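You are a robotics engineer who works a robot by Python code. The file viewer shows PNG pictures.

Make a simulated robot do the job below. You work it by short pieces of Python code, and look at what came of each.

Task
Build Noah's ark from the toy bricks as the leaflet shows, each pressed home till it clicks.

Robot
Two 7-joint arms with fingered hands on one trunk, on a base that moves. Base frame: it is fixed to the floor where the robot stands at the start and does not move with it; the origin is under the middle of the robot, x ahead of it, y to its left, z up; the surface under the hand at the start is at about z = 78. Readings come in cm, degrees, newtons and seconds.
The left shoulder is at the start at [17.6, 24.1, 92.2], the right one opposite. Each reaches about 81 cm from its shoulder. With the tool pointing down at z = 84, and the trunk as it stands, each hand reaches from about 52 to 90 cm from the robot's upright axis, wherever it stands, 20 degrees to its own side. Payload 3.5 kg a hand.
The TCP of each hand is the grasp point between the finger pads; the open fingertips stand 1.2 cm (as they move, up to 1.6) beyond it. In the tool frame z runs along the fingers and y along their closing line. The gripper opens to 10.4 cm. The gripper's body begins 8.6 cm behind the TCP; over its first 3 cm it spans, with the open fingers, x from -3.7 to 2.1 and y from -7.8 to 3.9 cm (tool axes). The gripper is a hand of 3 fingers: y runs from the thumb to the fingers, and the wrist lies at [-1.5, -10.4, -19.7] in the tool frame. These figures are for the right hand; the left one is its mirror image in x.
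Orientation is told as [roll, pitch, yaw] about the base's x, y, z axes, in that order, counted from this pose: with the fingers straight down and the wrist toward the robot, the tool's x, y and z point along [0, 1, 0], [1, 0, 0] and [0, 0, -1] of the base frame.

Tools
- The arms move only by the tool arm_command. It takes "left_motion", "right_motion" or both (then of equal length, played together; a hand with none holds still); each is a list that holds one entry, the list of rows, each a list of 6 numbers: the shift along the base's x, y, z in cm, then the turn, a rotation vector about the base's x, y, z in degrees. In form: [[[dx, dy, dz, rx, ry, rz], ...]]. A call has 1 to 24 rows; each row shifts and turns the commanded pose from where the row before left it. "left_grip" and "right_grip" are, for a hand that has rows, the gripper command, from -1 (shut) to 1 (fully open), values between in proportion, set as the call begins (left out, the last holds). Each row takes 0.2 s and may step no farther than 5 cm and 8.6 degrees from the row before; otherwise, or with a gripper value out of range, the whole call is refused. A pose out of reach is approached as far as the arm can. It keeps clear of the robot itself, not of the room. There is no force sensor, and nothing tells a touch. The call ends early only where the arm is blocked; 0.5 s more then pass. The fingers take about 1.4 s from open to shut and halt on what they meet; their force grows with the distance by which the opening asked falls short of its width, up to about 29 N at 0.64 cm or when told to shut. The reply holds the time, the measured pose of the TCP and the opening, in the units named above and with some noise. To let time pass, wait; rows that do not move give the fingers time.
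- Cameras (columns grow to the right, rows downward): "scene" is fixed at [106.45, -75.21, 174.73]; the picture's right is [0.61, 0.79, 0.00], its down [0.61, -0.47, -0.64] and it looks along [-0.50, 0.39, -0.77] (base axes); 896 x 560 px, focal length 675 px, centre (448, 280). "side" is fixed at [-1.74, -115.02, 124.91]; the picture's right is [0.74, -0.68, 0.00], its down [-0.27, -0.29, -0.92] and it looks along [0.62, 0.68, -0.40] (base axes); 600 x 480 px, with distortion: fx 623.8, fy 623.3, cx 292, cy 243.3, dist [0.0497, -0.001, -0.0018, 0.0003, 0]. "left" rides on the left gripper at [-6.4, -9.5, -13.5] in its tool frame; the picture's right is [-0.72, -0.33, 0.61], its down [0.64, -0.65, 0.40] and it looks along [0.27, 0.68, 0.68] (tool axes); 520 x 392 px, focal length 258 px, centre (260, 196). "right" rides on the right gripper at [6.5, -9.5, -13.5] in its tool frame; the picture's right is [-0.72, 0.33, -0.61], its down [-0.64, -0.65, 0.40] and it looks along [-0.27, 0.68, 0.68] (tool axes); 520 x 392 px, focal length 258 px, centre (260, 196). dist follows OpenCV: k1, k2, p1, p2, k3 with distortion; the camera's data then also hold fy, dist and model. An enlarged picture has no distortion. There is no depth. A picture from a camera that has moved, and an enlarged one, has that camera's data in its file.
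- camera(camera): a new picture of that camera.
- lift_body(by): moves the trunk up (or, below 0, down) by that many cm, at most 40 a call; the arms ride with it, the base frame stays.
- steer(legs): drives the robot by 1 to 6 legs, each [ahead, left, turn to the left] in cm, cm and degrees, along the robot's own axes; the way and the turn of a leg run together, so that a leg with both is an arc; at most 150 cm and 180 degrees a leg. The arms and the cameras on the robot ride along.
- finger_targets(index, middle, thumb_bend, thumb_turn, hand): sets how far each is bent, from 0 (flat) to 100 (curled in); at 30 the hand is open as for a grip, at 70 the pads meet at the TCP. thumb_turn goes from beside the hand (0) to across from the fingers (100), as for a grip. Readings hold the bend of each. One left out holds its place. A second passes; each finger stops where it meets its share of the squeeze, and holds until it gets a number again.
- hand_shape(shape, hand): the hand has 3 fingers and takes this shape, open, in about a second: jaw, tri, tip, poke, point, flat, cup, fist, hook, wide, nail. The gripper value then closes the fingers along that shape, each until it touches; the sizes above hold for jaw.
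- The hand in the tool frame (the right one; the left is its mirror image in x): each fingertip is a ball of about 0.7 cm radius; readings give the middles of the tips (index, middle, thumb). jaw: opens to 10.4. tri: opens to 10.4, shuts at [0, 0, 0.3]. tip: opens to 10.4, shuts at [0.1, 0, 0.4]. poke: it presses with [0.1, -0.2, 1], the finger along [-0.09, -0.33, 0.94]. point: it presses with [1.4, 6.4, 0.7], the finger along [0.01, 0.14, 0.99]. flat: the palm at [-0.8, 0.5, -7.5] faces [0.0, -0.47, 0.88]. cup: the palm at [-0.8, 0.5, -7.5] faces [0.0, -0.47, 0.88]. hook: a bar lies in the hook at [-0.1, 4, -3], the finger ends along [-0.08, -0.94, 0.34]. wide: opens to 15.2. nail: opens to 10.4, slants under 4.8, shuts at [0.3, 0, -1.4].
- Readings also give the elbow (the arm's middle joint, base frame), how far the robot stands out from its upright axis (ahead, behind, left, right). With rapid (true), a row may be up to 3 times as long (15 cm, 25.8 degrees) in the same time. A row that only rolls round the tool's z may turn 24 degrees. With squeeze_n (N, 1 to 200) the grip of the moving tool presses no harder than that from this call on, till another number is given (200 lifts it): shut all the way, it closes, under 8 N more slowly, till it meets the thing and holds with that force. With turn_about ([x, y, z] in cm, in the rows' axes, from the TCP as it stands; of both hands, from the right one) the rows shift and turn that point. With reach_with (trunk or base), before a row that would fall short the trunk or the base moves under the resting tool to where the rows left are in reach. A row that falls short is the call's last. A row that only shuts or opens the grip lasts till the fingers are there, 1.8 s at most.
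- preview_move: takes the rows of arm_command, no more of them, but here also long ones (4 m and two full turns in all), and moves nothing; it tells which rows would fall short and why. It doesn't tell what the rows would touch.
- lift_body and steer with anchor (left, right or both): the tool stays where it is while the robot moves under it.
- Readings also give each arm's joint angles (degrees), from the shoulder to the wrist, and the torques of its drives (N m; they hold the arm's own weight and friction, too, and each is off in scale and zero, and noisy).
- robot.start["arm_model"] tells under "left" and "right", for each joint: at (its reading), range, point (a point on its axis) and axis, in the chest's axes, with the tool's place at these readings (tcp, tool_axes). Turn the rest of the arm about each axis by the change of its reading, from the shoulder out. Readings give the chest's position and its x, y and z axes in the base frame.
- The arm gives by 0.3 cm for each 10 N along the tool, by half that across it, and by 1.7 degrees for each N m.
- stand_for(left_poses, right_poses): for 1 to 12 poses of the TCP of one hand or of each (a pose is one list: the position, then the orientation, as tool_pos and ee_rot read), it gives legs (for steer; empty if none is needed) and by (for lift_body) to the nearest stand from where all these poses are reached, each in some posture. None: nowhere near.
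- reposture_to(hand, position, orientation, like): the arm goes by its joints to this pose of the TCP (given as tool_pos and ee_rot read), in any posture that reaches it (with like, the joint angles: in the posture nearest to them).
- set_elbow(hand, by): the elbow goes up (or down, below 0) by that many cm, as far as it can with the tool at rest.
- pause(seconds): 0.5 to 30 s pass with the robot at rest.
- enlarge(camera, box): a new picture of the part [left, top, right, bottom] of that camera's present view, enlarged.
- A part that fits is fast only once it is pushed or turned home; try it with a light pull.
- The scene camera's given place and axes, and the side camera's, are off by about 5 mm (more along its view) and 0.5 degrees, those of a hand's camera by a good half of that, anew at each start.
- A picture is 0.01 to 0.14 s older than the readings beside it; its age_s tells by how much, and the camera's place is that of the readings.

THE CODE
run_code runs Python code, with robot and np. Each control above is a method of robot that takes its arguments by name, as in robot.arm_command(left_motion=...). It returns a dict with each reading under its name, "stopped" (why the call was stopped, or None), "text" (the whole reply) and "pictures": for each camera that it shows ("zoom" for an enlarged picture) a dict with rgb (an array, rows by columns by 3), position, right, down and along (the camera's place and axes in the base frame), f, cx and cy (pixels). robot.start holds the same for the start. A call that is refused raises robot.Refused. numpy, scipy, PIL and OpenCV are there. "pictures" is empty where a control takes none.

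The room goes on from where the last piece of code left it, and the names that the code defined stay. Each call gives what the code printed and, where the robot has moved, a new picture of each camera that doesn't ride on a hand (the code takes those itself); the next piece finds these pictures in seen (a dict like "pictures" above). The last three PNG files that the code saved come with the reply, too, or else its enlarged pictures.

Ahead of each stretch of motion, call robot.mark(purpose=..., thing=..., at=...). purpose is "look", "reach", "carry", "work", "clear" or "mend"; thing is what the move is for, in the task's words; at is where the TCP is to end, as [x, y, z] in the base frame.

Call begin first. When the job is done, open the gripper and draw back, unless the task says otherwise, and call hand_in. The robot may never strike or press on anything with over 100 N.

Request:
begin()

```text
The code runs in /workdir/runs/start0.
clock: 0.0
left_tool_pos: [56.71, 2.27, 118.57]
left_ee_rot: [0.1, 0.0, 0.2]
left_opening: 10.4
left_shape: jaw
left_bend: [30.0, 30.0, 30.0, 97.0]
left_fingertips: [[-0.56, 5.79, 0.3], [1.17, 5.96, 0.39], [0.03, -5.9, 0.25]]
left_joint angles: [167.8, -11.0, -58.1, 23.7, 68.6, -114.8, 34.1]
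left_joint torques: [8.9, 2.59, 0.85, 0.76, -0.47, 0.55, 0.0]
left_elbow: [34.43, 16.05, 116.01]
right_tool_pos: [41.76, -40.78, 102.49]
right_ee_rot: [-0.1, 0.0, -0.1]
right_opening: 10.38
right_shape: jaw
right_bend: [30.0, 30.0, 30.0, 97.0]
right_fingertips: [[0.57, 5.8, 0.27], [-1.13, 5.83, 0.38], [0.04, -5.86, 0.17]]
right_joint angles: [49.3, 103.9, 34.9, 110.8, 110.5, -104.0, 29.1]
right_joint torques: [1.76, 8.44, 3.15, -1.73, -0.24, 0.4, 0.01]
right_elbow: [16.16, -53.03, 101.58]
trunk travel left (down, up): [-2.5, 72.9]
robot x, y, heading: [-0.03, -0.04, -0.1]
stands out: [64.3, 24.0, 30.2, 59.9]
chest position: [15.83, 0.04, 93.16]
chest axes: [[0.8984, 0.0, -0.4392], [0.0, 1.0, 0.0], [0.4392, 0.0, 0.8984]]
at 0 s; pictures: scene, side
```

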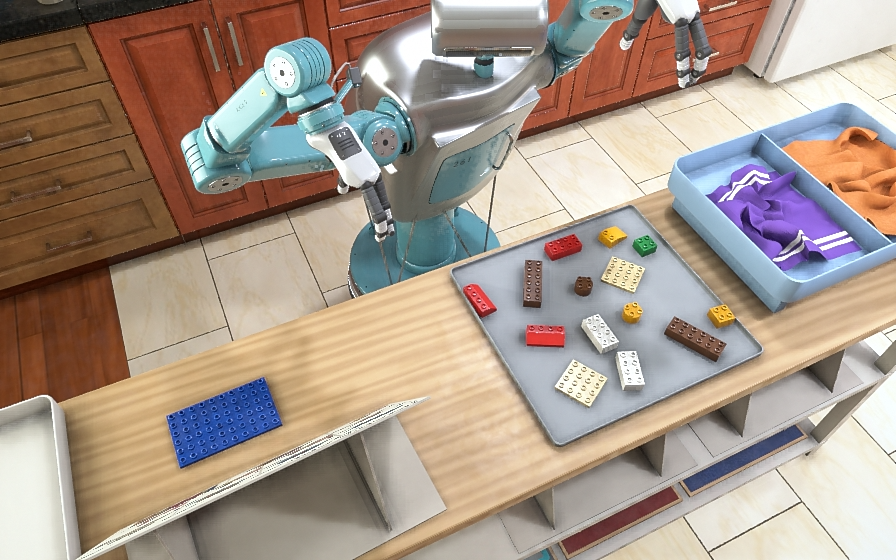

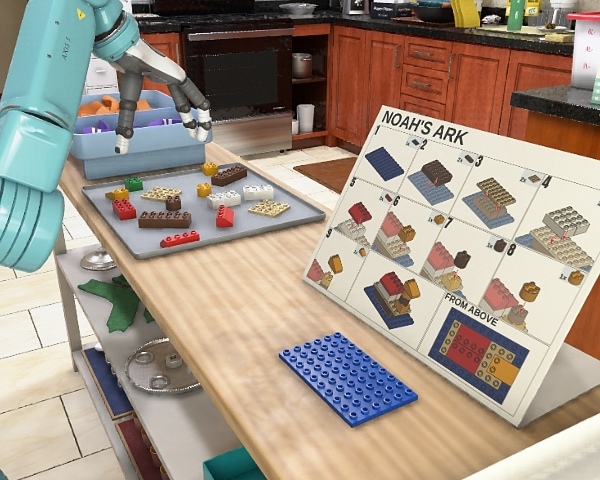

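```python
from PIL import Image
import cv2
def save(p,name):
    Image.fromarray(p['rgb'].astype(np.uint8)).save(name)
r=robot.enlarge(camera='side',box=[300,95,600,435])
print(r['text'])
p=r['pictures']['zoom']; print({k:v for k,v in p.items() if k!='rgb'},p['rgb'].shape)
save(p,'a.png')
r=robot.enlarge(camera='scene',box=[440,190,780,450])
p=r['pictures']['zoom']; print({k:v for k,v in p.items() if k!='rgb'},p['rgb'].shape)
save(p,'b.png')
print(robot.start.keys())
print(robot.start['arm_model'])
```

```text
1.41 times; it has an f, cx and cy of its own
{'position': array([  -1.74, -115.02,  124.91]), 'right': array([ 0.7378, -0.675 ,  0.    ]), 'down': array([-0.269 , -0.294 , -0.9172]), 'along': array([ 0.6191,  0.6767, -0.3985]), 'f': 880.7, 'cx': 167.2, 'cy': 208.5, 'age_s': 0.041} (479, 600, 3)
{'position': array([106.45, -75.21, 174.73]), 'right': array([0.6116, 0.7912, 0.    ]), 'down': array([ 0.6101, -0.4716, -0.6367]), 'along': array([-0.5038,  0.3894, -0.7711]), 'f': 1454.4, 'cx': 99.1, 'cy': 193.8, 'age_s': 0.05} (560, 896, 3)
dict_keys(['stopped', 'text', 'clock', 'left_tool_pos', 'left_ee_rot', 'left_opening', 'left_shape', 'left_bend', 'left_fingertips', 'left_joint angles', 'left_joint torques', 'left_elbow', 'right_tool_pos', 'right_ee_rot', 'right_opening', 'right_shape', 'right_bend', 'right_fingertips', 'right_joint angles', 'right_joint torques', 'right_elbow', 'trunk travel left (down, up)', 'robot x, y, heading', 'stands out', 'chest position', 'chest axes', 'pictures', 'arm_model'])
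{'left': {'at': [167.78, -10.96, -58.05, 23.71, 68.61, -114.76, 34.07], 'range': [[-66.0, 170.0], [-23.0, 147.0], [-147.0, 147.0], [2.0, 144.0], [-164.0, 164.0], [-115.0, 115.0], [-172.0, 172.0]], 'point': [[2.0, 17.35, 0.0], [2.0, 24.05, 0.0], [3.88, 22.33, 8.68], [6.69, 15.92, 28.81], [8.1, 13.36, 37.7], [7.5, 3.72, 53.98], [12.4, 3.73, 51.49]], 'axis': [[0.0, -1.0, 0.0], [-0.9773, 0.0, 0.2117], [-0.2079, 0.1901, -0.9595], [0.808, -0.5195, -0.278], [0.0314, 0.509, -0.8602], [-0.2532, -0.8285, -0.4995], [-0.8911, -0.0013, 0.4537]], 'slides': [False, False, False, False, False, False, False], 'tcp': [25.54, 2.24, 40.84], 'tool_axes': [[-0.0012, 1.0, 0.0004], [0.8987, 0.0009, 0.4386], [0.4386, 0.0009, -0.8987]]}, 'right': {'at': [49.35, 103.88, 34.94, 110.76, 110.5, -103.97, 29.11], 'range': [[-66.0, 170.0], [-23.0, 147.0], [-147.0, 147.0], [2.0, 144.0], [-164.0, 164.0], [-115.0, 115.0], [-172.0, 172.0]], 'point': [[2.0, -17.35, 0.0], [2.0, -24.05, 0.0], [0.35, -32.84, 1.41], [-3.17, -52.94, 7.54], [-2.03, -51.19, 16.67], [1.18, -42.25, 33.04], [6.08, -42.25, 30.55]], 'axis': [[0.0, -1.0, 0.0], [-0.6514, 0.0, -0.7587], [-0.182, -0.9708, 0.1563], [-0.9769, 0.1967, 0.084], [0.1695, 0.4726, 0.8648], [0.22, -0.8735, 0.4342], [0.8913, -0.0009, -0.4533]], 'slides': [False, False, False, False, False, False, False], 'tcp': [19.22, -40.76, 19.9], 'tool_axes': [[0.0006, 1.0, -0.0007], [0.8985, -0.0003, 0.439], [0.439, -0.0009, -0.8985]]}}
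at 0 s; pictures: a.png, b.png
```

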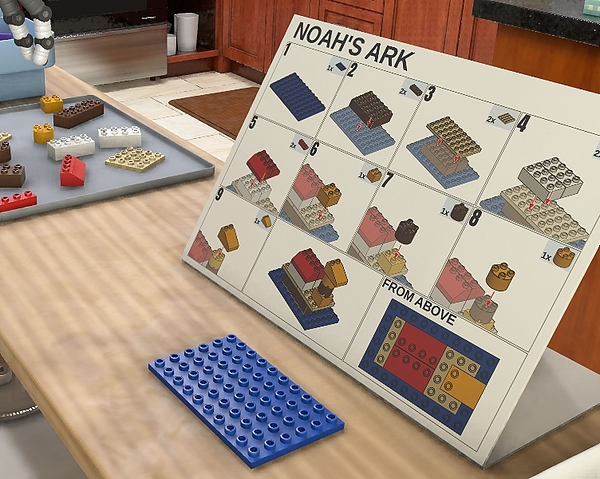

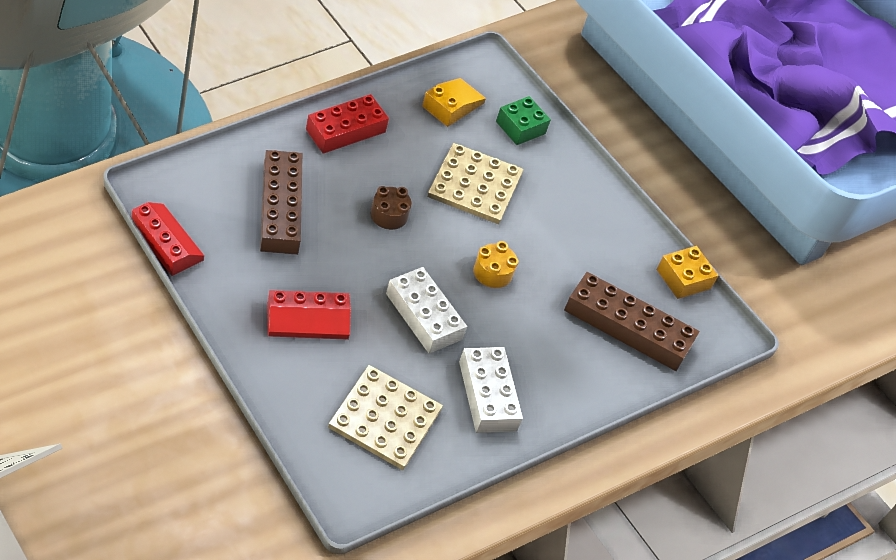

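```python
def zoom(cam,box,name=None):
    r=robot.enlarge(camera=cam,box=[int(b) for b in box])
    p=r['pictures']['zoom']
    if name: save(p,name)
    return p
z1=zoom('side',[355,115,455,195],'a.png')
z2=zoom('side',[445,140,545,220],'b.png')
z3=zoom('side',[500,170,600,250+20],'c.png')
```

```text
at 0 s; pictures: a.png, b.png, c.png
```

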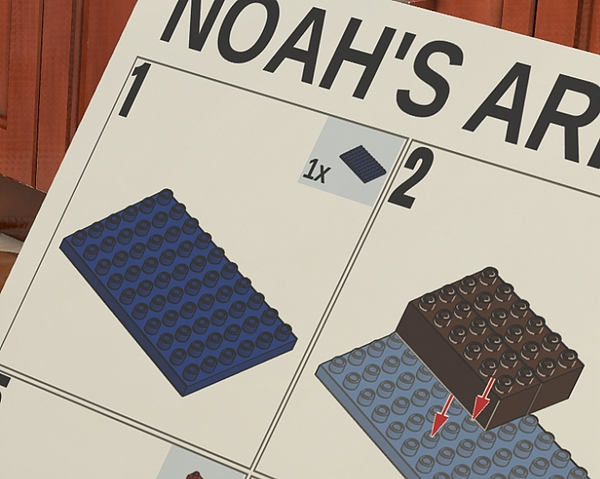

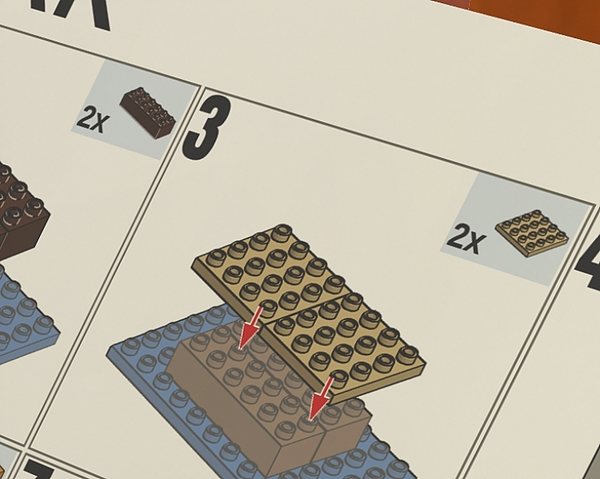

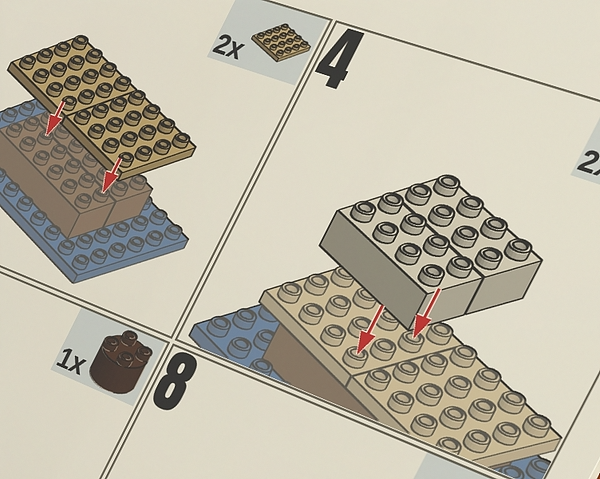

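```python
def proj(p,X):
    X=np.asarray(X,float); d=X-p['position']
    z=d@p['along']
    return np.stack([p['cx']+p['f']*(d@p['right'])/z, p['cy']+p['f']*(d@p['down'])/z],-1)
def ray(p,uv):
    uv=np.asarray(uv,float)
    return p['along']+((uv[...,0:1]-p['cx'])/p['f'])*p['right']+((uv[...,1:2]-p['cy'])/p['f'])*p['down']
def onz(p,uv,z):
    d=ray(p,uv); t=(z-p['position'][2])/d[...,2:3]
    return p['position']+t*d
for z in (z1,z2,z3): print({k:v for k,v in z.items() if k!='rgb'})
tiles=[]
for x in range(295,600,70):
    for y in range(95,435,55):
        x0=min(x,500); 
        tiles.append(zoom('side',[x0,y,x0+100,min(y+80,480)]))
print(len(tiles))
# virtual camera mosaic with f=3700
F=3740.
W,H=2100,2150
cx,cy=-0,900
mos=np.zeros((H,W,3),np.float32); wt=np.zeros((H,W),np.float32)
for t in tiles:
    s=F/t['f']
    M=np.array([[s,0,cx-s*t['cx']],[0,s,cy-s*t['cy']]])
    h,w=t['rgb'].shape[:2]
    ww=np.minimum.outer(np.minimum(np.arange(h),np.arange(h)[::-1]),np.minimum(np.arange(w),np.arange(w)[::-1])).astype(np.float32)
    a=cv2.warpAffine(t['rgb'].astype(np.float32),M,(W,H)); b=cv2.warpAffine(ww,M,(W,H))
    mos+=a*b[...,None]; wt+=b
mos=(mos/np.maximum(wt,1e-3)[...,None]).astype(np.uint8)
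Image.fromarray(mos).resize((W//2,H//2)).save('a.png')
```

```text
{'position': array([  -1.74, -115.02,  124.91]), 'right': array([ 0.7378, -0.675 ,  0.    ]), 'down': array([-0.269 , -0.294 , -0.9172]), 'along': array([ 0.6191,  0.6767, -0.3985]), 'f': 3742.2, 'cx': -375.2, 'cy': 767.1, 'age_s': 0.041}
{'position': array([  -1.74, -115.02,  124.91]), 'right': array([ 0.7378, -0.675 ,  0.    ]), 'down': array([-0.269 , -0.294 , -0.9172]), 'along': array([ 0.6191,  0.6767, -0.3985]), 'f': 3738.4, 'cx': -907.9, 'cy': 615.9, 'age_s': 0.041}
{'position': array([  -1.74, -115.02,  124.91]), 'right': array([ 0.7378, -0.675 ,  0.    ]), 'down': array([-0.269 , -0.294 , -0.9172]), 'along': array([ 0.6191,  0.6767, -0.3985]), 'f': 3003.0, 'cx': -875.5, 'cy': 349.9, 'age_s': 0.041}
35
at 0 s; pictures: a.png
```

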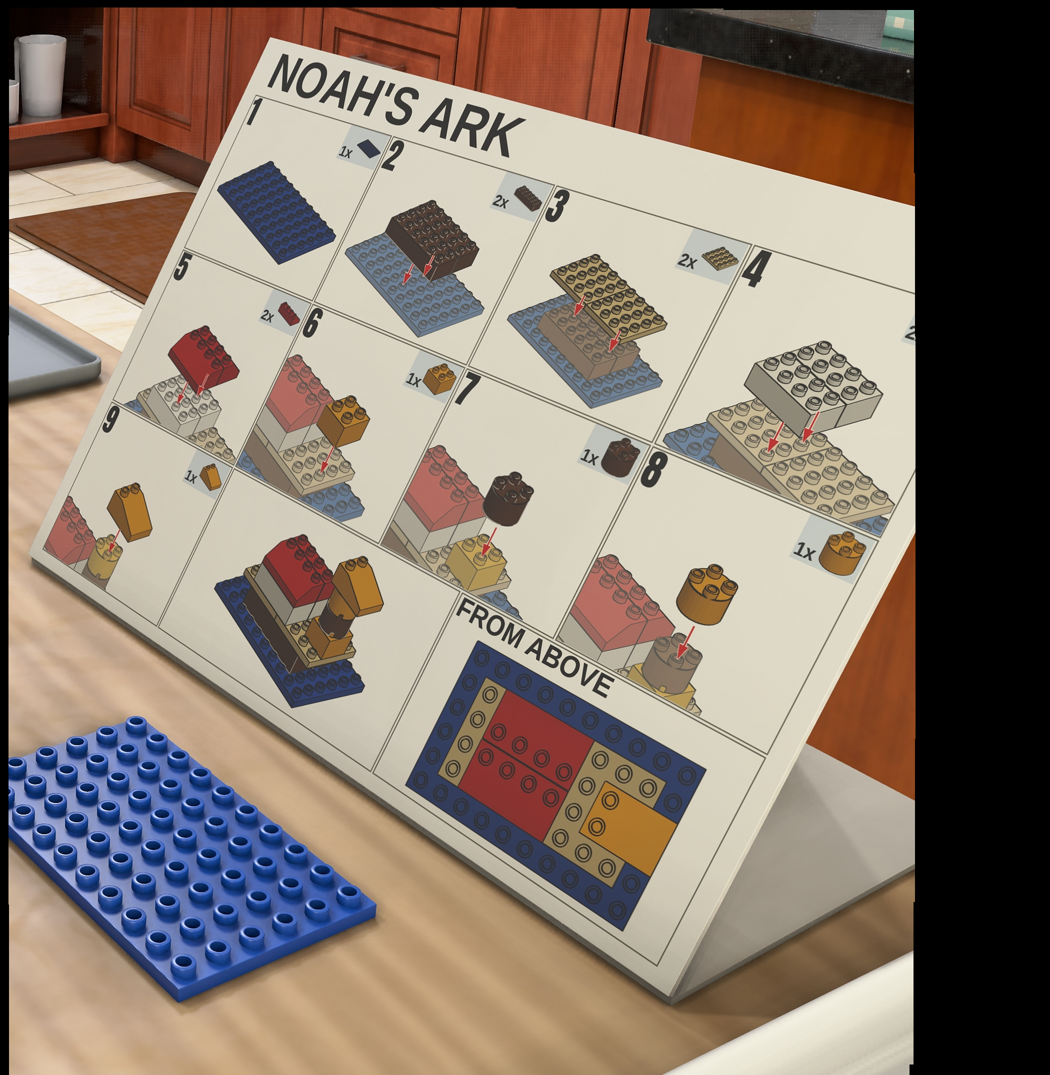

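```python
# panel grid corners: TL(255,95), row 2 right end (878,537), bottom right (658,965), bottom-left (43,549)
src=np.array([[255,95],[43,549],[658,965],[767,757],[652,445],[754,243],[184,249],[114,401]],float)*2
dst=np.array([[0,0],[0,3],[4,3],[4,2],[3,1],[3,0],[0,1],[0,2]],float)
S=600
Hm,_=cv2.findHomography(src,dst*np.array([S,S*0.85])+20)
rect=cv2.warpPerspective(mos,Hm,(4*S+60,int(3*S*0.85)+60),flags=cv2.INTER_CUBIC)
Image.fromarray(rect[:560,:]).save('a.png')
Image.fromarray(rect[500:1070,:]).save('b.png')
Image.fromarray(rect[1010:,:]).save('c.png')
```

```text
at 0 s; pictures: none, as the robot has not moved
```

View /workdir/runs/start0/a.png

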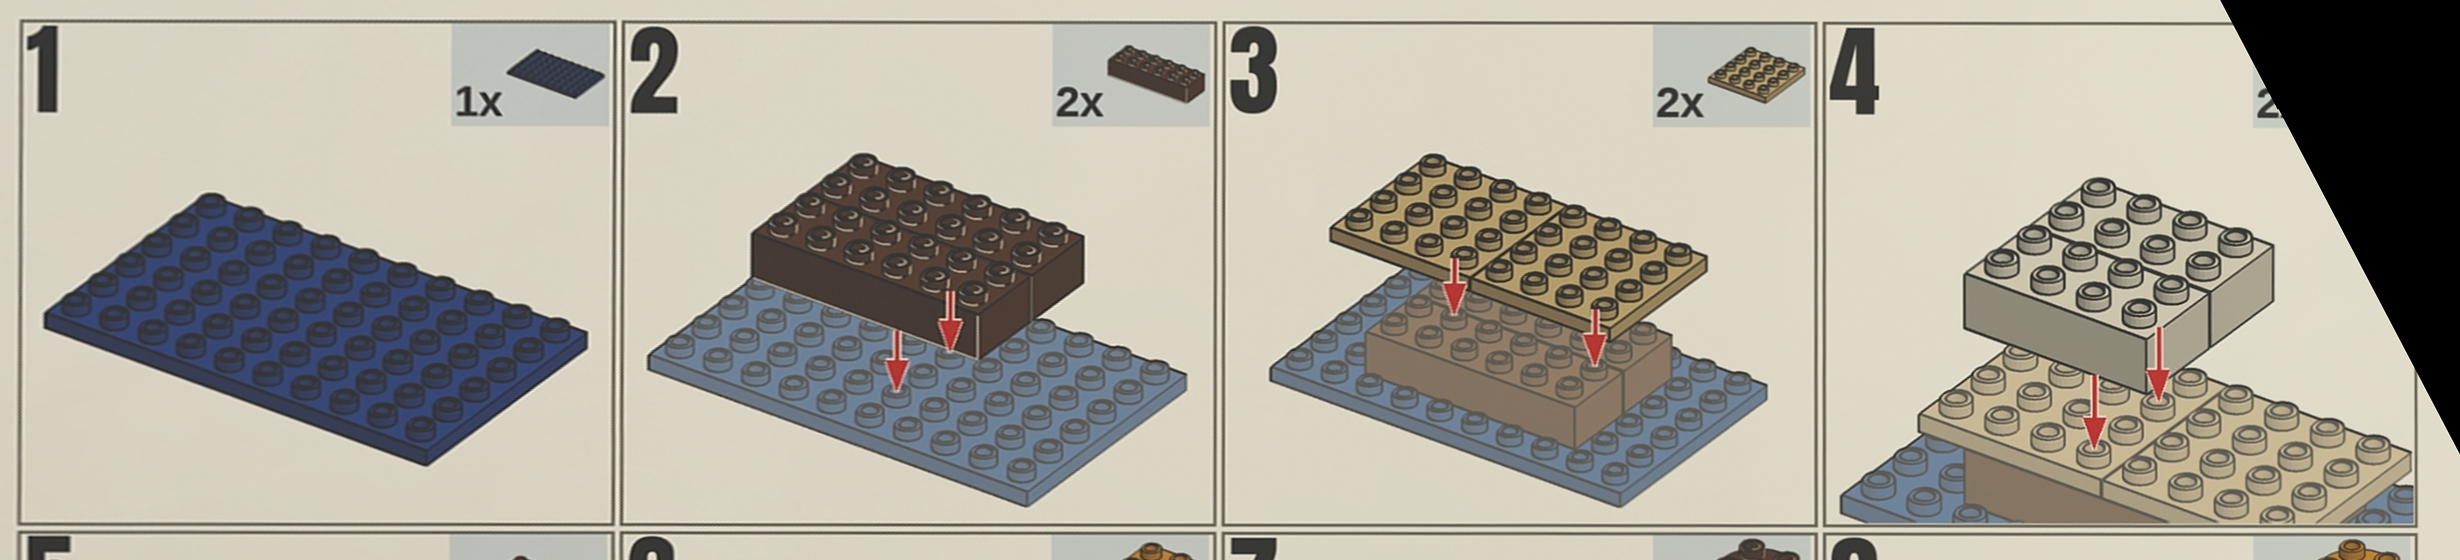

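View /workdir/runs/start0/b.png

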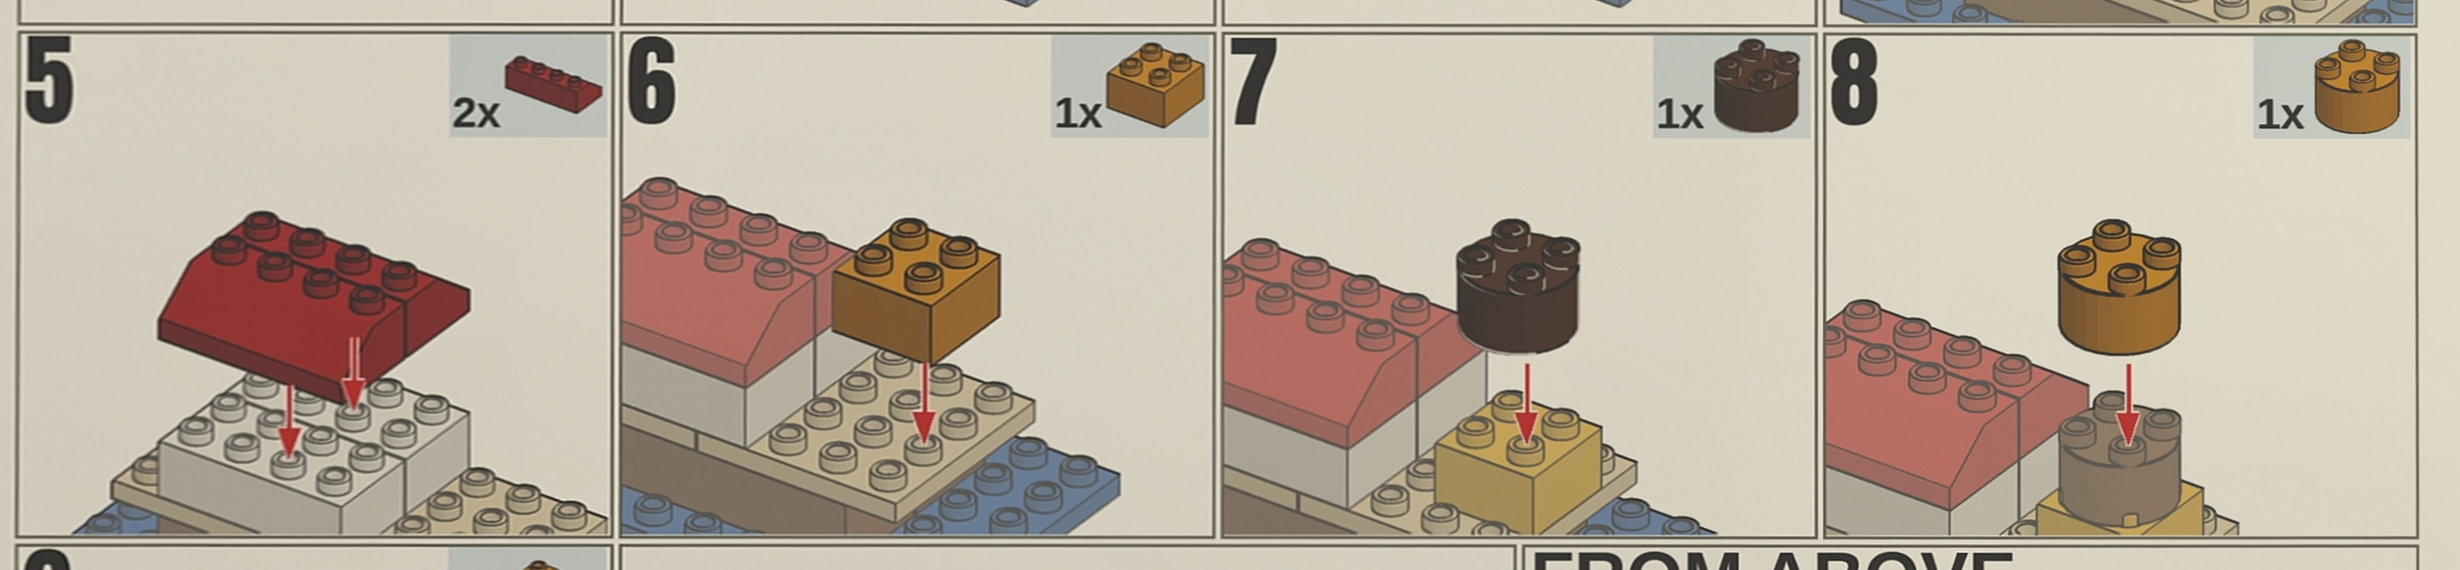

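View /workdir/runs/start0/c.png

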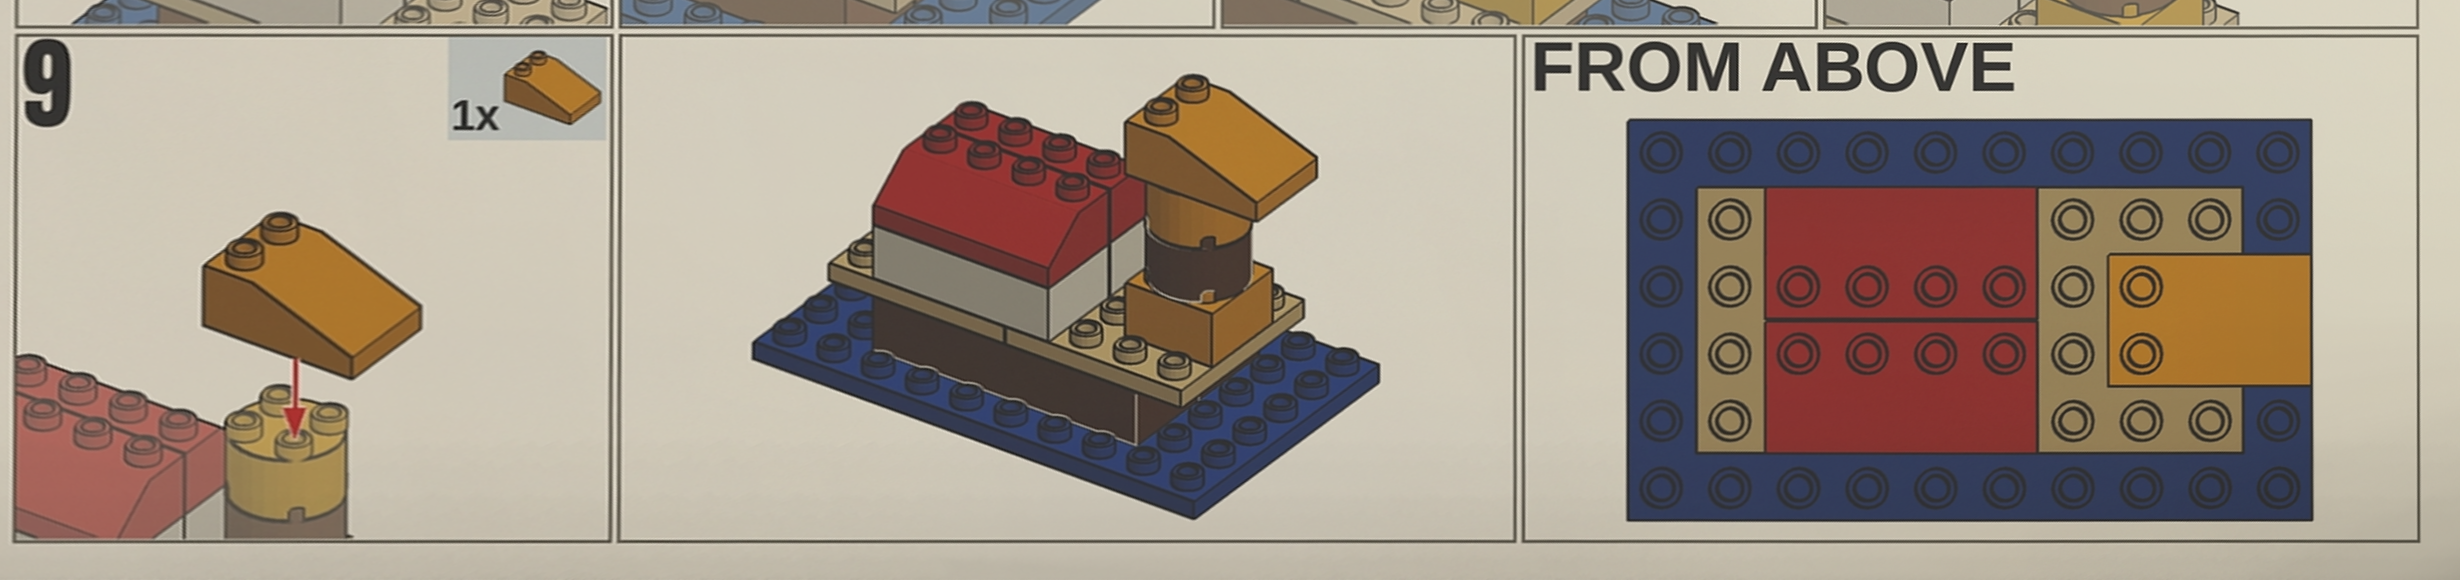

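```python
sc=robot.start['pictures']['scene']; sd=robot.start['pictures']['side']
print(onz(sc,[[167,415],[265,376],[283,424],[180,467]],78.6))
print(onz(sc,[[452,268],[631,205],[762,350],[558,445]],79))
print(onz(sc,[[428,398],[80,558]],105), onz(sc,[[445,511],[396,416]],78))
pz1=zoom('scene',[150,365,300,475],'a.png')
pz2=zoom('side',[270,320,430,440],'b.png')
pz3=zoom('side',[80,140,330,270],'c.png')
```

```text
[[ 38.36080744 -78.8593912   78.6       ]
 [ 41.42634481 -63.16603659  78.6       ]
 [ 50.99618171 -65.08487527  78.6       ]
 [ 47.84580896 -80.8097833   78.6       ]]
[[ 42.06367654 -24.50078776  79.        ]
 [ 50.9817607   14.47834017  79.        ]
 [ 88.5896443    5.8027932   79.        ]
 [ 80.09605258 -33.57268007  79.        ]]
[[ 73.62953311 -52.80095394 105.        ]
 [ 66.90646863 -91.13072177 105.        ]] [[ 77.31839759 -53.2439362   78.        ]
 [ 60.41228802 -50.09525445  78.        ]]
at 0 s; pictures: a.png, b.png, c.png
```

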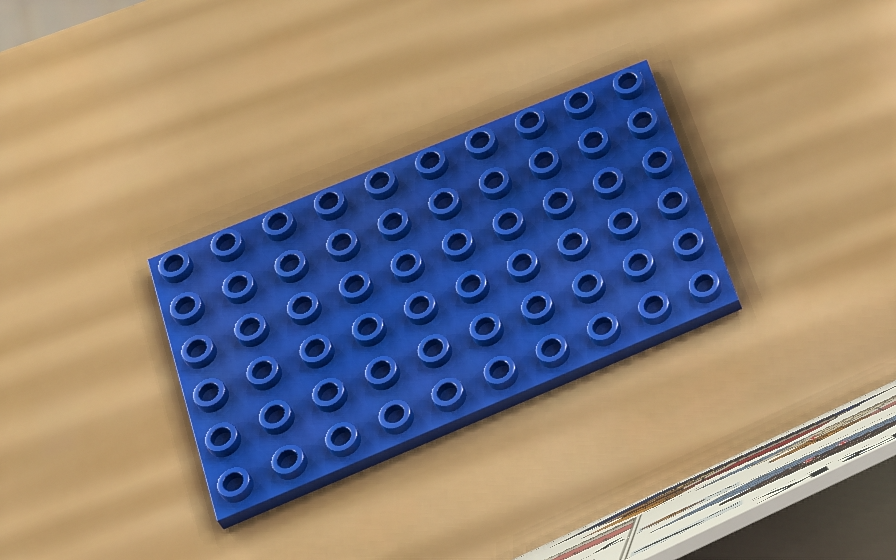

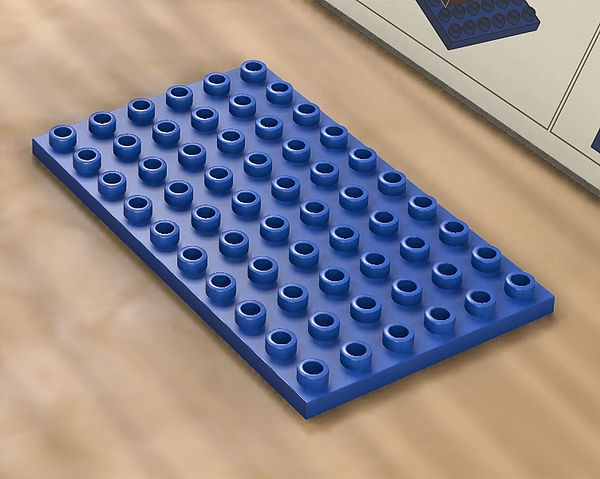

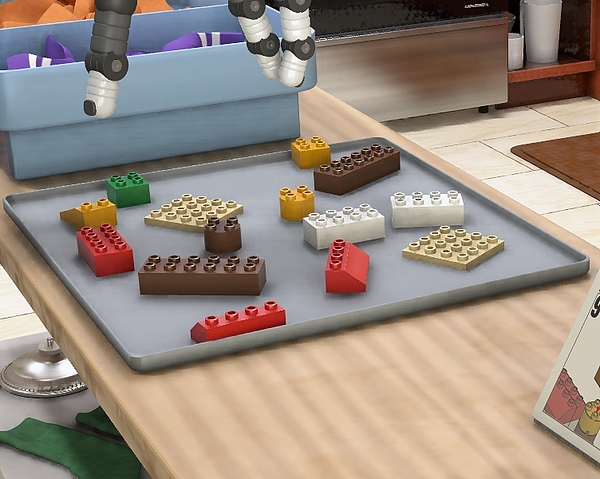

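```python
cr=robot.camera(camera='right')['pictures']['right']; cl=robot.camera(camera='left')['pictures']['left']
for c in (cr,cl): print({k:v for k,v in c.items() if k!='rgb'})
Image.fromarray(np.hstack([cl['rgb'],cr['rgb']])).resize((2080,784)).save('d.png')
```

```text
{'position': array([ 32.36, -34.12, 115.91]), 'right': array([ 0.3272, -0.7181,  0.6142]), 'down': array([-0.6532, -0.6416, -0.4022]), 'along': array([ 0.6829, -0.2696, -0.679 ]), 'f': 257.6, 'cx': 260.0, 'cy': 196.0, 'age_s': 0.055}
{'position': array([ 47.07,  -4.14, 132.07]), 'right': array([-0.327 , -0.7192, -0.6131]), 'down': array([-0.6526,  0.6411, -0.4039]), 'along': array([ 0.6835,  0.268 , -0.679 ]), 'f': 257.6, 'cx': 260.0, 'cy': 196.0, 'age_s': 0.046}
at 0 s; pictures: none, as the robot has not moved
```

View /workdir/runs/start0/d.png

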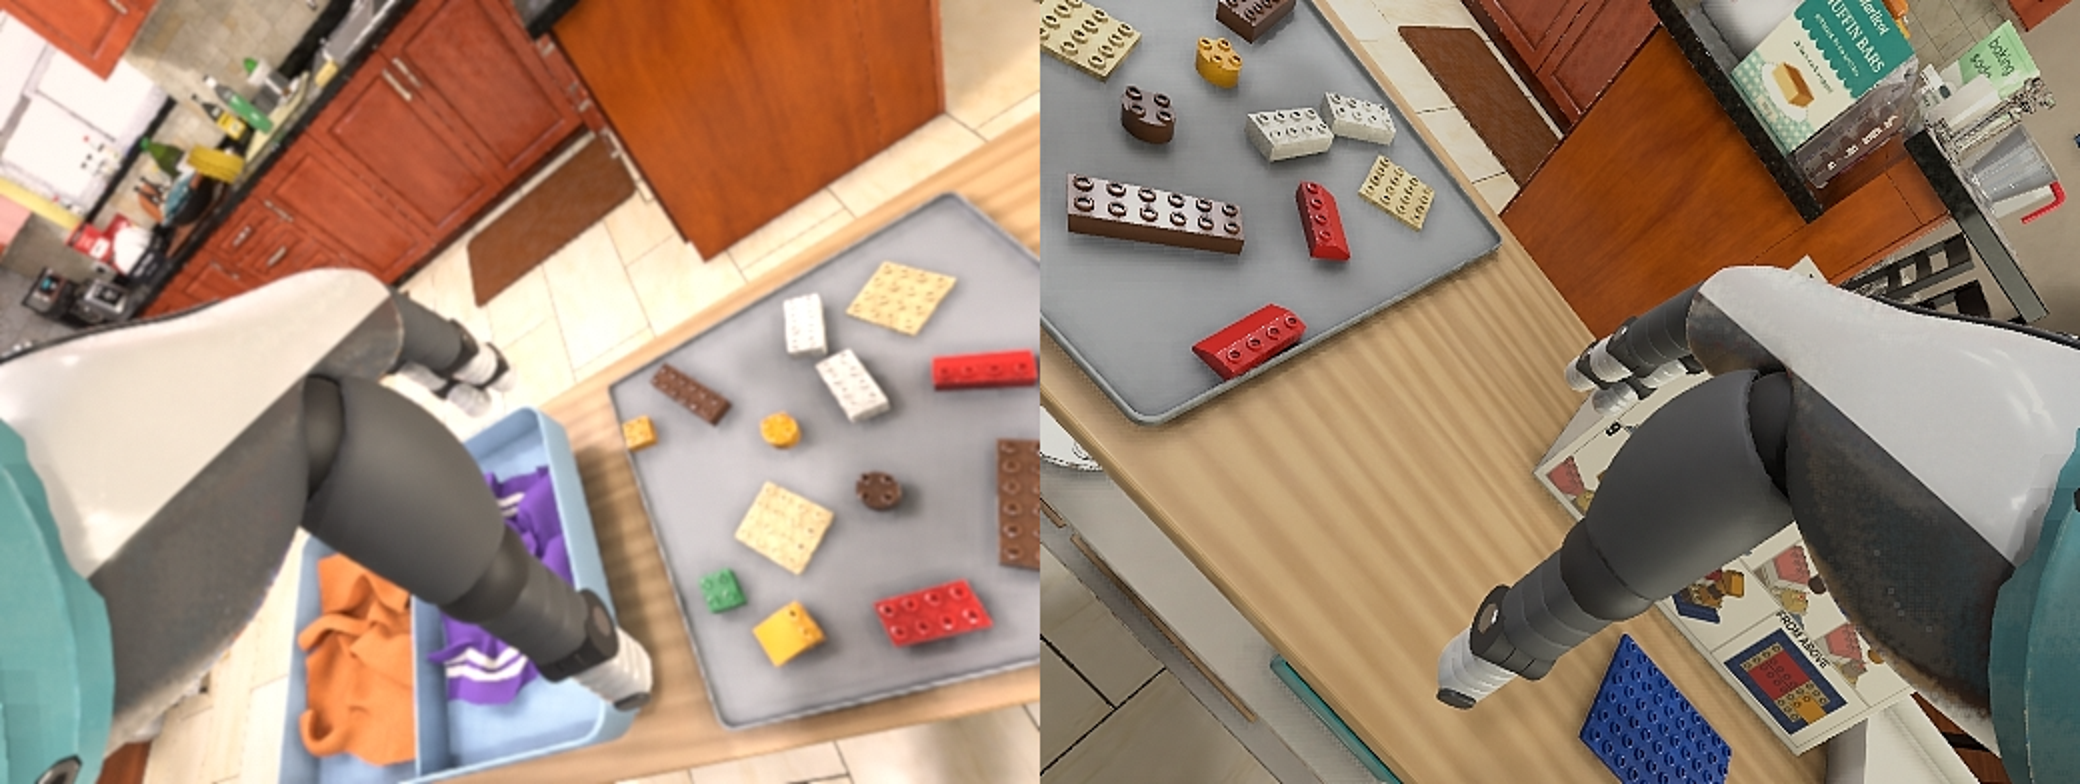

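```python
from scipy.optimize import least_squares
from scipy.spatial.transform import Rotation as Rot
from scipy import ndimage as ndi
SIZE={'scene':(896,560),'side':(600,480),'left':(520,392),'right':(520,392)}
def proj_full(cam,X,base=None):
    p=base if base is not None else robot.start['pictures'][cam]
    X=np.asarray(X,float); d=X-p['position']; z=d@p['along']
    x=(d@p['right'])/z; y=(d@p['down'])/z
    if cam=='side':
        r2=x*x+y*y; k=1+0.0497*r2-0.001*r2*r2
        x,y=x*k+2*(-0.0018)*x*y+0.0003*(r2+2*x*x), y*k+(-0.0018)*(r2+2*y*y)+2*0.0003*x*y
    return np.stack([p['cx']+p['f']*x,p['cy']+p['f']*y],-1)
def zoom_at(cam,X,mag=6,base=None):
    W,H=SIZE[cam]; u,v=proj_full(cam,X,base)
    w,h=W/mag,H/mag
    l=int(np.clip(round(u-w/2),0,W-round(w))); t=int(np.clip(round(v-h/2),0,H-round(h)))
    p=zoom(cam,[l,t,l+round(w),t+round(h)]); p['cam']=cam
    return p
ta=zoom('scene',[450,240,600,334],'a.png')
tb=zoom('scene',[510,305,660,415],'b.png')
tc=zoom('scene',[570,215,760,370],'c.png')
for t in (ta,tb,tc): print(t['f'],t['cx'],t['cy'],t['rgb'].shape)
```

```text
4022.8 -10.7 238.3 (560, 896, 3)
3437.7 -249.5 -127.3 (560, 896, 3)
2439.6 -336.0 234.8 (560, 896, 3)
at 0 s; pictures: a.png, b.png, c.png
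```

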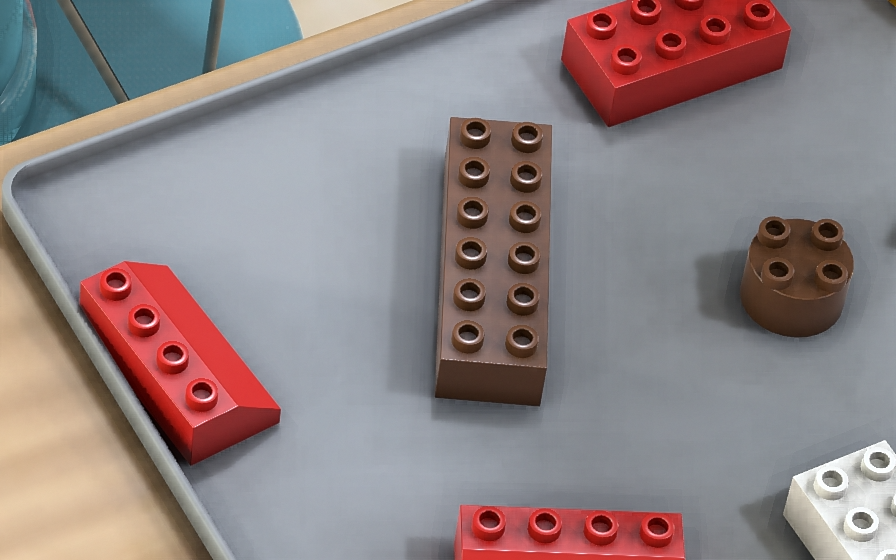

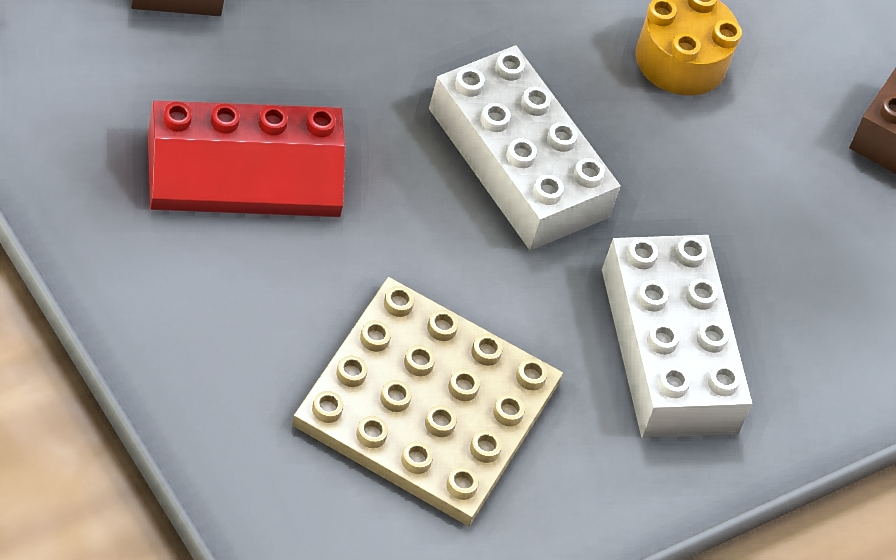

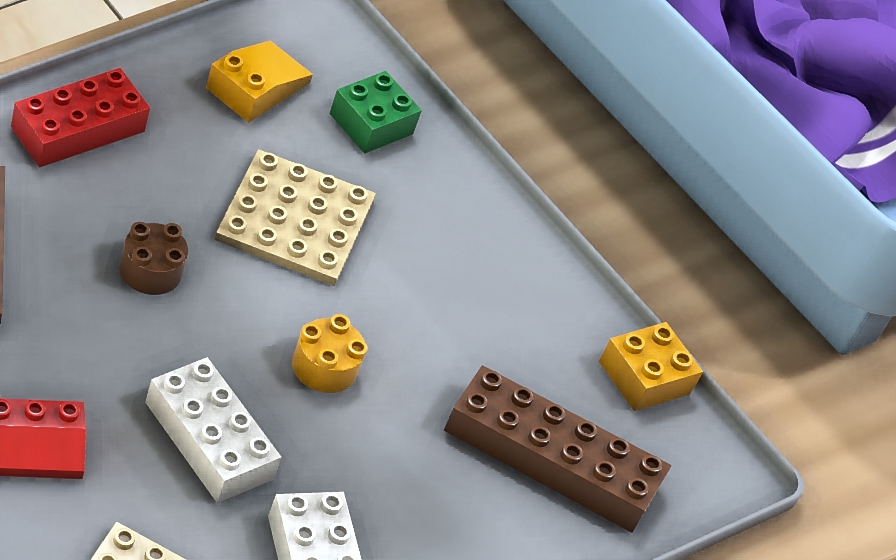

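```python
from scipy.spatial import ConvexHull
from scipy.optimize import minimize
DIM=dict(P=1.6,H=1.92,T=0.64,ro=0.47,ri=0.30,sh=0.45,g=0.01,lip=0.5)
def Rz(a): 
    a=np.radians(a); return np.array([[np.cos(a),-np.sin(a),0],[np.sin(a),np.cos(a),0],[0,0,1]])
class Model:
    def __init__(s,kind,nx,ny,D=None):
        D=D or DIM; P=D['P']; s.kind=kind; s.nx=nx; s.ny=ny; s.D=D
        h=D['T'] if kind=='plate' else D['H']; s.h=h
        a=nx*P/2-D['g']; b=ny*P/2-D['g']; s.a=a; s.b=b
        xs=(np.arange(nx)-(nx-1)/2)*P; ys=(np.arange(ny)-(ny-1)/2)*P
        E=[]
        if kind=='slope':   # studs along x at +y side, slope falls to -y
            studs=[(x,ys[-1]) for x in xs]
            prof=[(b,0),(b,h),(ny*P/2-P,h),(-b,D['lip']),(-b,0)]
        else:
            studs=[(x,y) for x in xs for y in ys]
            prof=[(b,0),(b,h),(-b,h),(-b,0)]
        s.studs=np.array(studs)
        if kind=='round':
            t=np.linspace(0,2*np.pi,48,endpoint=False)
            V=np.array([(a*np.cos(x),a*np.sin(x),z) for x in t for z in (0,h)])
        else:
            V=np.array([(x,y,z) for x in(-a,a) for y,z in prof])
            for i in range(len(prof)):
                p0,p1=prof[i],prof[(i+1)%len(prof)]
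                for x in(-a,a): E.append(((x,)+p0,(x,)+p1))
                E.append(((-a,)+p0,(a,)+p0))
        eq=ConvexHull(V).equations; s.eq=np.unique(np.round(eq,5),axis=0); s.V=V
        pts=[];tan=[];typ=[]
        for p0,p1 in E:
            p0=np.array(p0,float);p1=np.array(p1,float);L=np.linalg.norm(p1-p0); n=max(2,int(L/0.16))
            for k in range(n):
                pts.append(p0+(p1-p0)*(k+.5)/n); tan.append((p1-p0)/L); typ.append(3 if max(p0[2],p1[2])==0 else 0)
        def ring(c,r,z,n,ty):
            for t in np.linspace(0,2*np.pi,n,endpoint=False):
                pts.append((c[0]+r*np.cos(t),c[1]+r*np.sin(t),z)); tan.append((-np.sin(t),np.cos(t),0)); typ.append(ty)
        if kind=='round':
            ring((0,0),a,h,60,0); ring((0,0),a,0,60,3)
        for c in studs:
            ring(c,D['ro'],h+D['sh'],16,1); ring(c,D['ri'],h+D['sh'],14,2); ring(c,D['ro'],h,16,4)
        s.pts=np.array(pts,float); s.tan=np.array(tan,float); s.typ=np.array(typ)
    def blocked(s,X,C):
        # X points, C camera (model frame): does the segment X->C hit this model?
        d=C-X; d=d/np.linalg.norm(d,axis=1,keepdims=True)
        n=s.eq[:,:3]; off=s.eq[:,3]+0.012
        num=-(X@n.T+off); den=d@n.T
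        with np.errstate(divide='ignore',invalid='ignore'):
            t=num/den
        tin=np.where(den<0,t,-1e9).max(1); tout=np.where(den>0,t,1e9).min(1)
        hit=(tout>np.maximum(tin,0))
        # studs
        r=s.D['ro']-0.015
        q=X[:,None,:2]-s.studs[None]; A=(d[:,:2]**2).sum(1)[:,None]+1e-12; B=(q*d[:,None,:2]).sum(2); Cc=(q**2).sum(2)-r*r
        disc=B*B-A*Cc; sq=np.sqrt(np.maximum(disc,0)); t0=(-B-sq)/A; t1=(-B+sq)/A
        dz=np.where(np.abs(d[:,2])<1e-6,1e-6,d[:,2]); za=(s.h-X[:,2])/dz; zb=(s.h+s.D['sh']-0.01-X[:,2])/dz
        lo=np.maximum(np.maximum(t0,np.minimum(za,zb)[:,None]),0); hi=np.minimum(t1,np.maximum(za,zb)[:,None])
        hit|=((disc>0)&(hi>lo)).any(1)
        return hit
    def visible(s,R,t,C,occ=(),types=(0,1,2,3,4)):
        Cl=R.T@(C-t); pts=s.pts; tan=s.tan; typ=s.typ
        ex=[]
        if s.kind=='round':
            ang=np.arctan2(Cl[1],Cl[0]); da=np.arccos(s.a/np.hypot(Cl[0],Cl[1])) if np.hypot(Cl[0],Cl[1])>s.a*1.5 else None
            if da:
                ex=[(s.a*np.cos(ang+k*da),s.a*np.sin(ang+k*da),z) for k in(-1,1) for z in np.linspace(.15,s.h-.15,11)]
                pts=np.vstack([pts,ex]); tan=np.vstack([tan,[(0,0,1)]*len(ex)]); typ=np.r_[typ,[0]*len(ex)]
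        m=np.isin(typ,types); pts=pts[m]; tan=tan[m]; typ=typ[m]
        v=~s.blocked(pts,Cl)
        W=pts@R.T+t
        for (mo,Ro,to) in occ:
            v&=~mo.blocked((W-to)@Ro,Ro.T@(C-to))
        return pts[v],tan[v],typ[v]
def prep(p,sig=0.8):
    key='g%.1f'%sig
    if key not in p:
        im=np.sqrt(p['rgb'].astype(np.float32)+8)*16
        p[key]=(np.stack([ndi.gaussian_filter(im[...,c],sig,order=(0,1)) for c in range(3)],-1),np.stack([ndi.gaussian_filter(im[...,c],sig,order=(1,0)) for c in range(3)],-1))
    return p[key]
def samp(img,uv):
    sh=uv.shape[:-1]; uv=uv.reshape(-1,2)
    out=np.stack([ndi.map_coordinates(img[...,c],[uv[:,1],uv[:,0]],order=1,mode='constant') for c in range(img.shape[2])],-1)
    return out.reshape(sh+(img.shape[2],))
PO=0.5  # pixel centre offset
def pnorm(p,W,T):
    uv=proj(p,W)-PO; d=proj(p,W+0.01*T)-PO-uv; d/=np.linalg.norm(d,axis=1,keepdims=True)+1e-12
    return uv,np.stack([-d[:,1],d[:,0]],1)
def strength(p,uv,n,sig=0.8):
    gx,gy=prep(p,sig)
    return np.linalg.norm(samp(gx,uv)*n[...,0:1]+samp(gy,uv)*n[...,1:2],axis=-1)
def shift_search(p,mod,R,t,rng=25,occ=(),sig=1.0,step=1):
    pts,tan,_=mod.visible(R,t,p['position'],occ)
    uv,n=pnorm(p,pts@R.T+t,tan@R.T); gx,gy=prep(p,sig)
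    H,W=gx.shape[:2]; ds=np.arange(-rng,rng+1,step); sc_=np.zeros((len(ds),len(ds)))
    ui=np.round(uv).astype(int)
    for k in range(len(ui)):
        xs=ui[k,0]+ds; ys=ui[k,1]+ds
        if xs[0]<0 or ys[0]<0 or xs[-1]>=W or ys[-1]>=H: continue
        g=gx[ys[0]:ys[-1]+1:step,xs[0]:xs[-1]+1:step]*n[k,0]+gy[ys[0]:ys[-1]+1:step,xs[0]:xs[-1]+1:step]*n[k,1]
        sc_+=np.sqrt(np.linalg.norm(g,axis=-1))
    j,i=np.unravel_index(sc_.argmax(),sc_.shape)
    return np.array([ds[i],ds[j]],float),sc_.max()/len(ui)
def match(p,mod,R,t,rng=3,occ=(),types=(0,1,2,3,4),off=(0,0),thr=2.5,sig=0.8):
    pts,tan,typ=mod.visible(R,t,p['position'],occ,types)
    uv,n=pnorm(p,pts@R.T+t,tan@R.T); uv=uv+np.array(off)
    H,W=p['rgb'].shape[:2]
    ok=(uv[:,0]>5)&(uv[:,1]>5)&(uv[:,0]<W-6)&(uv[:,1]<H-6)
    if p.get('mask') is not None:
        ui=np.clip(np.round(uv).astype(int),0,[W-1,H-1]); ok&=~p['mask'][ui[:,1],ui[:,0]]
    pts,uv,n,typ=pts[ok],uv[ok],n[ok],typ[ok]
    if len(pts)==0: return dict(p=p,X=pts,uv=uv,n=n,w=np.zeros(0),typ=typ)
    s=np.arange(-rng-0.5,rng+0.51,0.25)
    S=strength(p,uv[:,None]+s[None,:,None]*n[:,None],np.repeat(n[:,None],len(s),1),sig)
    S=ndi.gaussian_filter1d(S,1.5,axis=1,mode='nearest')
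    pk=np.zeros_like(S,bool); pk[:,1:-1]=(S[:,1:-1]>=S[:,:-2])&(S[:,1:-1]>S[:,2:])
    sc_=np.where(pk,S*np.exp(-0.5*(s/(rng*0.9))**2),0); k=sc_.argmax(1); st=S[np.arange(len(k)),k]
    ok=(sc_.max(1)>0)&(st>thr)
    return dict(p=p,X=pts[ok],uv=(uv+s[k][:,None]*n)[ok],n=n[ok],w=np.clip(st[ok]/10,0.3,1),typ=typ[ok])
def resid(m,R,t,p=None):
    return ((proj(p or m['p'],m['X']@R.T+t)-PO-m['uv'])*m['n']).sum(1)*m['w']
def overlay(p,items,scale=1,crop=None,occ=True):
    im=cv2.resize(p['rgb'].astype(np.uint8),None,fx=scale,fy=scale,interpolation=cv2.INTER_CUBIC)
    for i,(mod,R,t) in enumerate(items):
        pts,_,_=mod.visible(R,t,p['position'],[it for j,it in enumerate(items) if j!=i] if occ else ())
        for u,v in proj(p,pts@R.T+t)*scale:
            if 0<=u<im.shape[1] and 0<=v<im.shape[0]: cv2.circle(im,(int(u),int(v)),1 if scale>1.5 else 0,(0,255,0),-1)
    if crop is not None:
        c=proj(p,crop[0])*scale; w=int(crop[1]*scale)
        im=np.array(Image.fromarray(im).crop((int(c[0]-w),int(c[1]-w),int(c[0]+w),int(c[1]+w))))
    return im
# initial guesses from stud centres picked in the scene zooms
def init(p,mod,uv,idx,z0):
    Wp=onz(p,np.array(uv,float),z0+mod.h+DIM['sh'])[:,:2]; L=np.array(idx,float)*1.6
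    a=Wp-Wp.mean(0); b=L-L.mean(0)
    yaw=np.degrees(np.arctan2((b[:,0]*a[:,1]-b[:,1]*a[:,0]).sum(),(a*b).sum()))
    c=Wp.mean(0)-Rz(yaw)[:2,:2]@L.mean(0)
    print('scale',np.linalg.norm(a)/np.linalg.norm(b),c,yaw)
    return [c[0],c[1],z0,yaw]
KIND=dict(base=('plate',10,6),br1=('brick',6,2),br2=('brick',6,2),tan1=('plate',4,4),tan2=('plate',4,4),wh1=('brick',4,2),wh2=('brick',4,2),sl1=('slope',4,2),sl2=('slope',4,2),ye=('brick',2,2),rb=('round',2,2),ry=('round',2,2),head=('slope',2,3),red=('brick',4,2),green=('brick',2,2))
MOD={k:Model(*v) for k,v in KIND.items()}
Z0=78.3
POSE={}
POSE['base']=init(pz1,MOD['base'],[(173,263),(627,80)],[(-4.5,2.5),(4.5,2.5)],78.0)
POSE['br1']=init(ta,MOD['br1'],[(476,131),(468,334)],[(-2.5,-.5),(2.5,-.5)],Z0)
POSE['sl1']=init(ta,MOD['sl1'],[(115,282),(201,392)],[(1.5,.5),(-1.5,.5)],Z0)
POSE['rb']=init(ta,MOD['rb'],[(774,229),(831,272)],[(-.5,-.5),(.5,.5)],Z0)
POSE['sl2']=init(tb,MOD['sl2'],[(177,113),(321,120)],[(-1.5,.5),(1.5,.5)],Z0)
POSE['wh1']=init(tb,MOD['wh1'],[(470,79),(549,187)],[(-1.5,-.5),(1.5,-.5)],Z0)
POSE['wh2']=init(tb,MOD['wh2'],[(642,251),(674,380)],[(-1.5,-.5),(1.5,-.5)],Z0)
POSE['tan1']=init(tb,MOD['tan1'],[(399,299),(462,482)],[(-1.5,-1.5),(1.5,1.5)],Z0)
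POSE['tan2']=init(tc,MOD['tan2'],[(268,159),(328,258)],[(-1.5,-1.5),(1.5,1.5)],Z0)
POSE['br2']=init(tc,MOD['br2'],[(477,400),(638,487)],[(-2.5,-.5),(2.5,-.5)],Z0)
POSE['ye']=init(tc,MOD['ye'],[(634,342),(681,358)],[(-.5,-.5),(.5,.5)],Z0)
POSE['ry']=init(tc,MOD['ry'],[(310,331),(358,348)],[(-.5,-.5),(.5,.5)],Z0)
POSE['head']=init(tc,MOD['head'],[(234,61),(256,78)],[(.5,1),(-.5,1)],Z0)
POSE['red']=init(tc,MOD['red'],[(36,103),(115,76)],[(-1.5,.5),(1.5,.5)],Z0)
POSE['green']=init(tc,MOD['green'],[(358,90),(401,100)],[(-.5,-.5),(.5,.5)],Z0)
def it(k): return (MOD[k],Rz(POSE[k][3]),np.array(POSE[k][:3]))
Image.fromarray(overlay(pz1,[it('base')],2)).save('a.png')
Image.fromarray(overlay(tb,[it(k) for k in POSE],2)).save('b.png')
Image.fromarray(overlay(pz3,[it(k) for k in POSE],2)).save('c.png')
```

```text
scale 1.0027849473840098 [ 44.64976596 -72.12273287] 79.19205999845205
scale 1.0063676566617528 [ 54.27054526 -15.34079913] -43.79595453506801
scale 1.0046342366335586 [ 51.14632276 -25.27299697] 172.76825959845797
scale 0.9984342859358832 [60.41270491 -8.54248731] -40.84281702164647
scale 1.001907583700768 [ 64.20235316 -21.49878025] 48.86890535357331
scale 1.0091947023402028 [ 69.5696686  -13.76422418] -13.060407577997253
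scale 1.011540830824607 [ 77.80235676 -15.27245029] -35.20929856552126
scale 1.0097442403340091 [ 74.39912193 -22.95946658] -72.9137343062222
scale 1.0184978831862683 [62.55321726 -0.32524114] -66.12412595804929
scale 1.0065799794126906 [80.2621176  -1.66533356] 14.612082191586808
scale 0.9857222477472697 [79.92312229  5.71970452] -18.229529282771175
scale 1.0485421968787327 [69.96819901 -6.1234083 ] -18.38593719382666
scale 0.9854177636524653 [54.81275721  5.18008394] -179.37933969637106
scale 0.9943857887805045 [51.16991388 -4.70827909] 76.23389275502709
scale 0.9901499264931932 [60.43232453  7.81930885] -11.300149470445259
at 0 s; pictures: a.png, b.png, c.png
```

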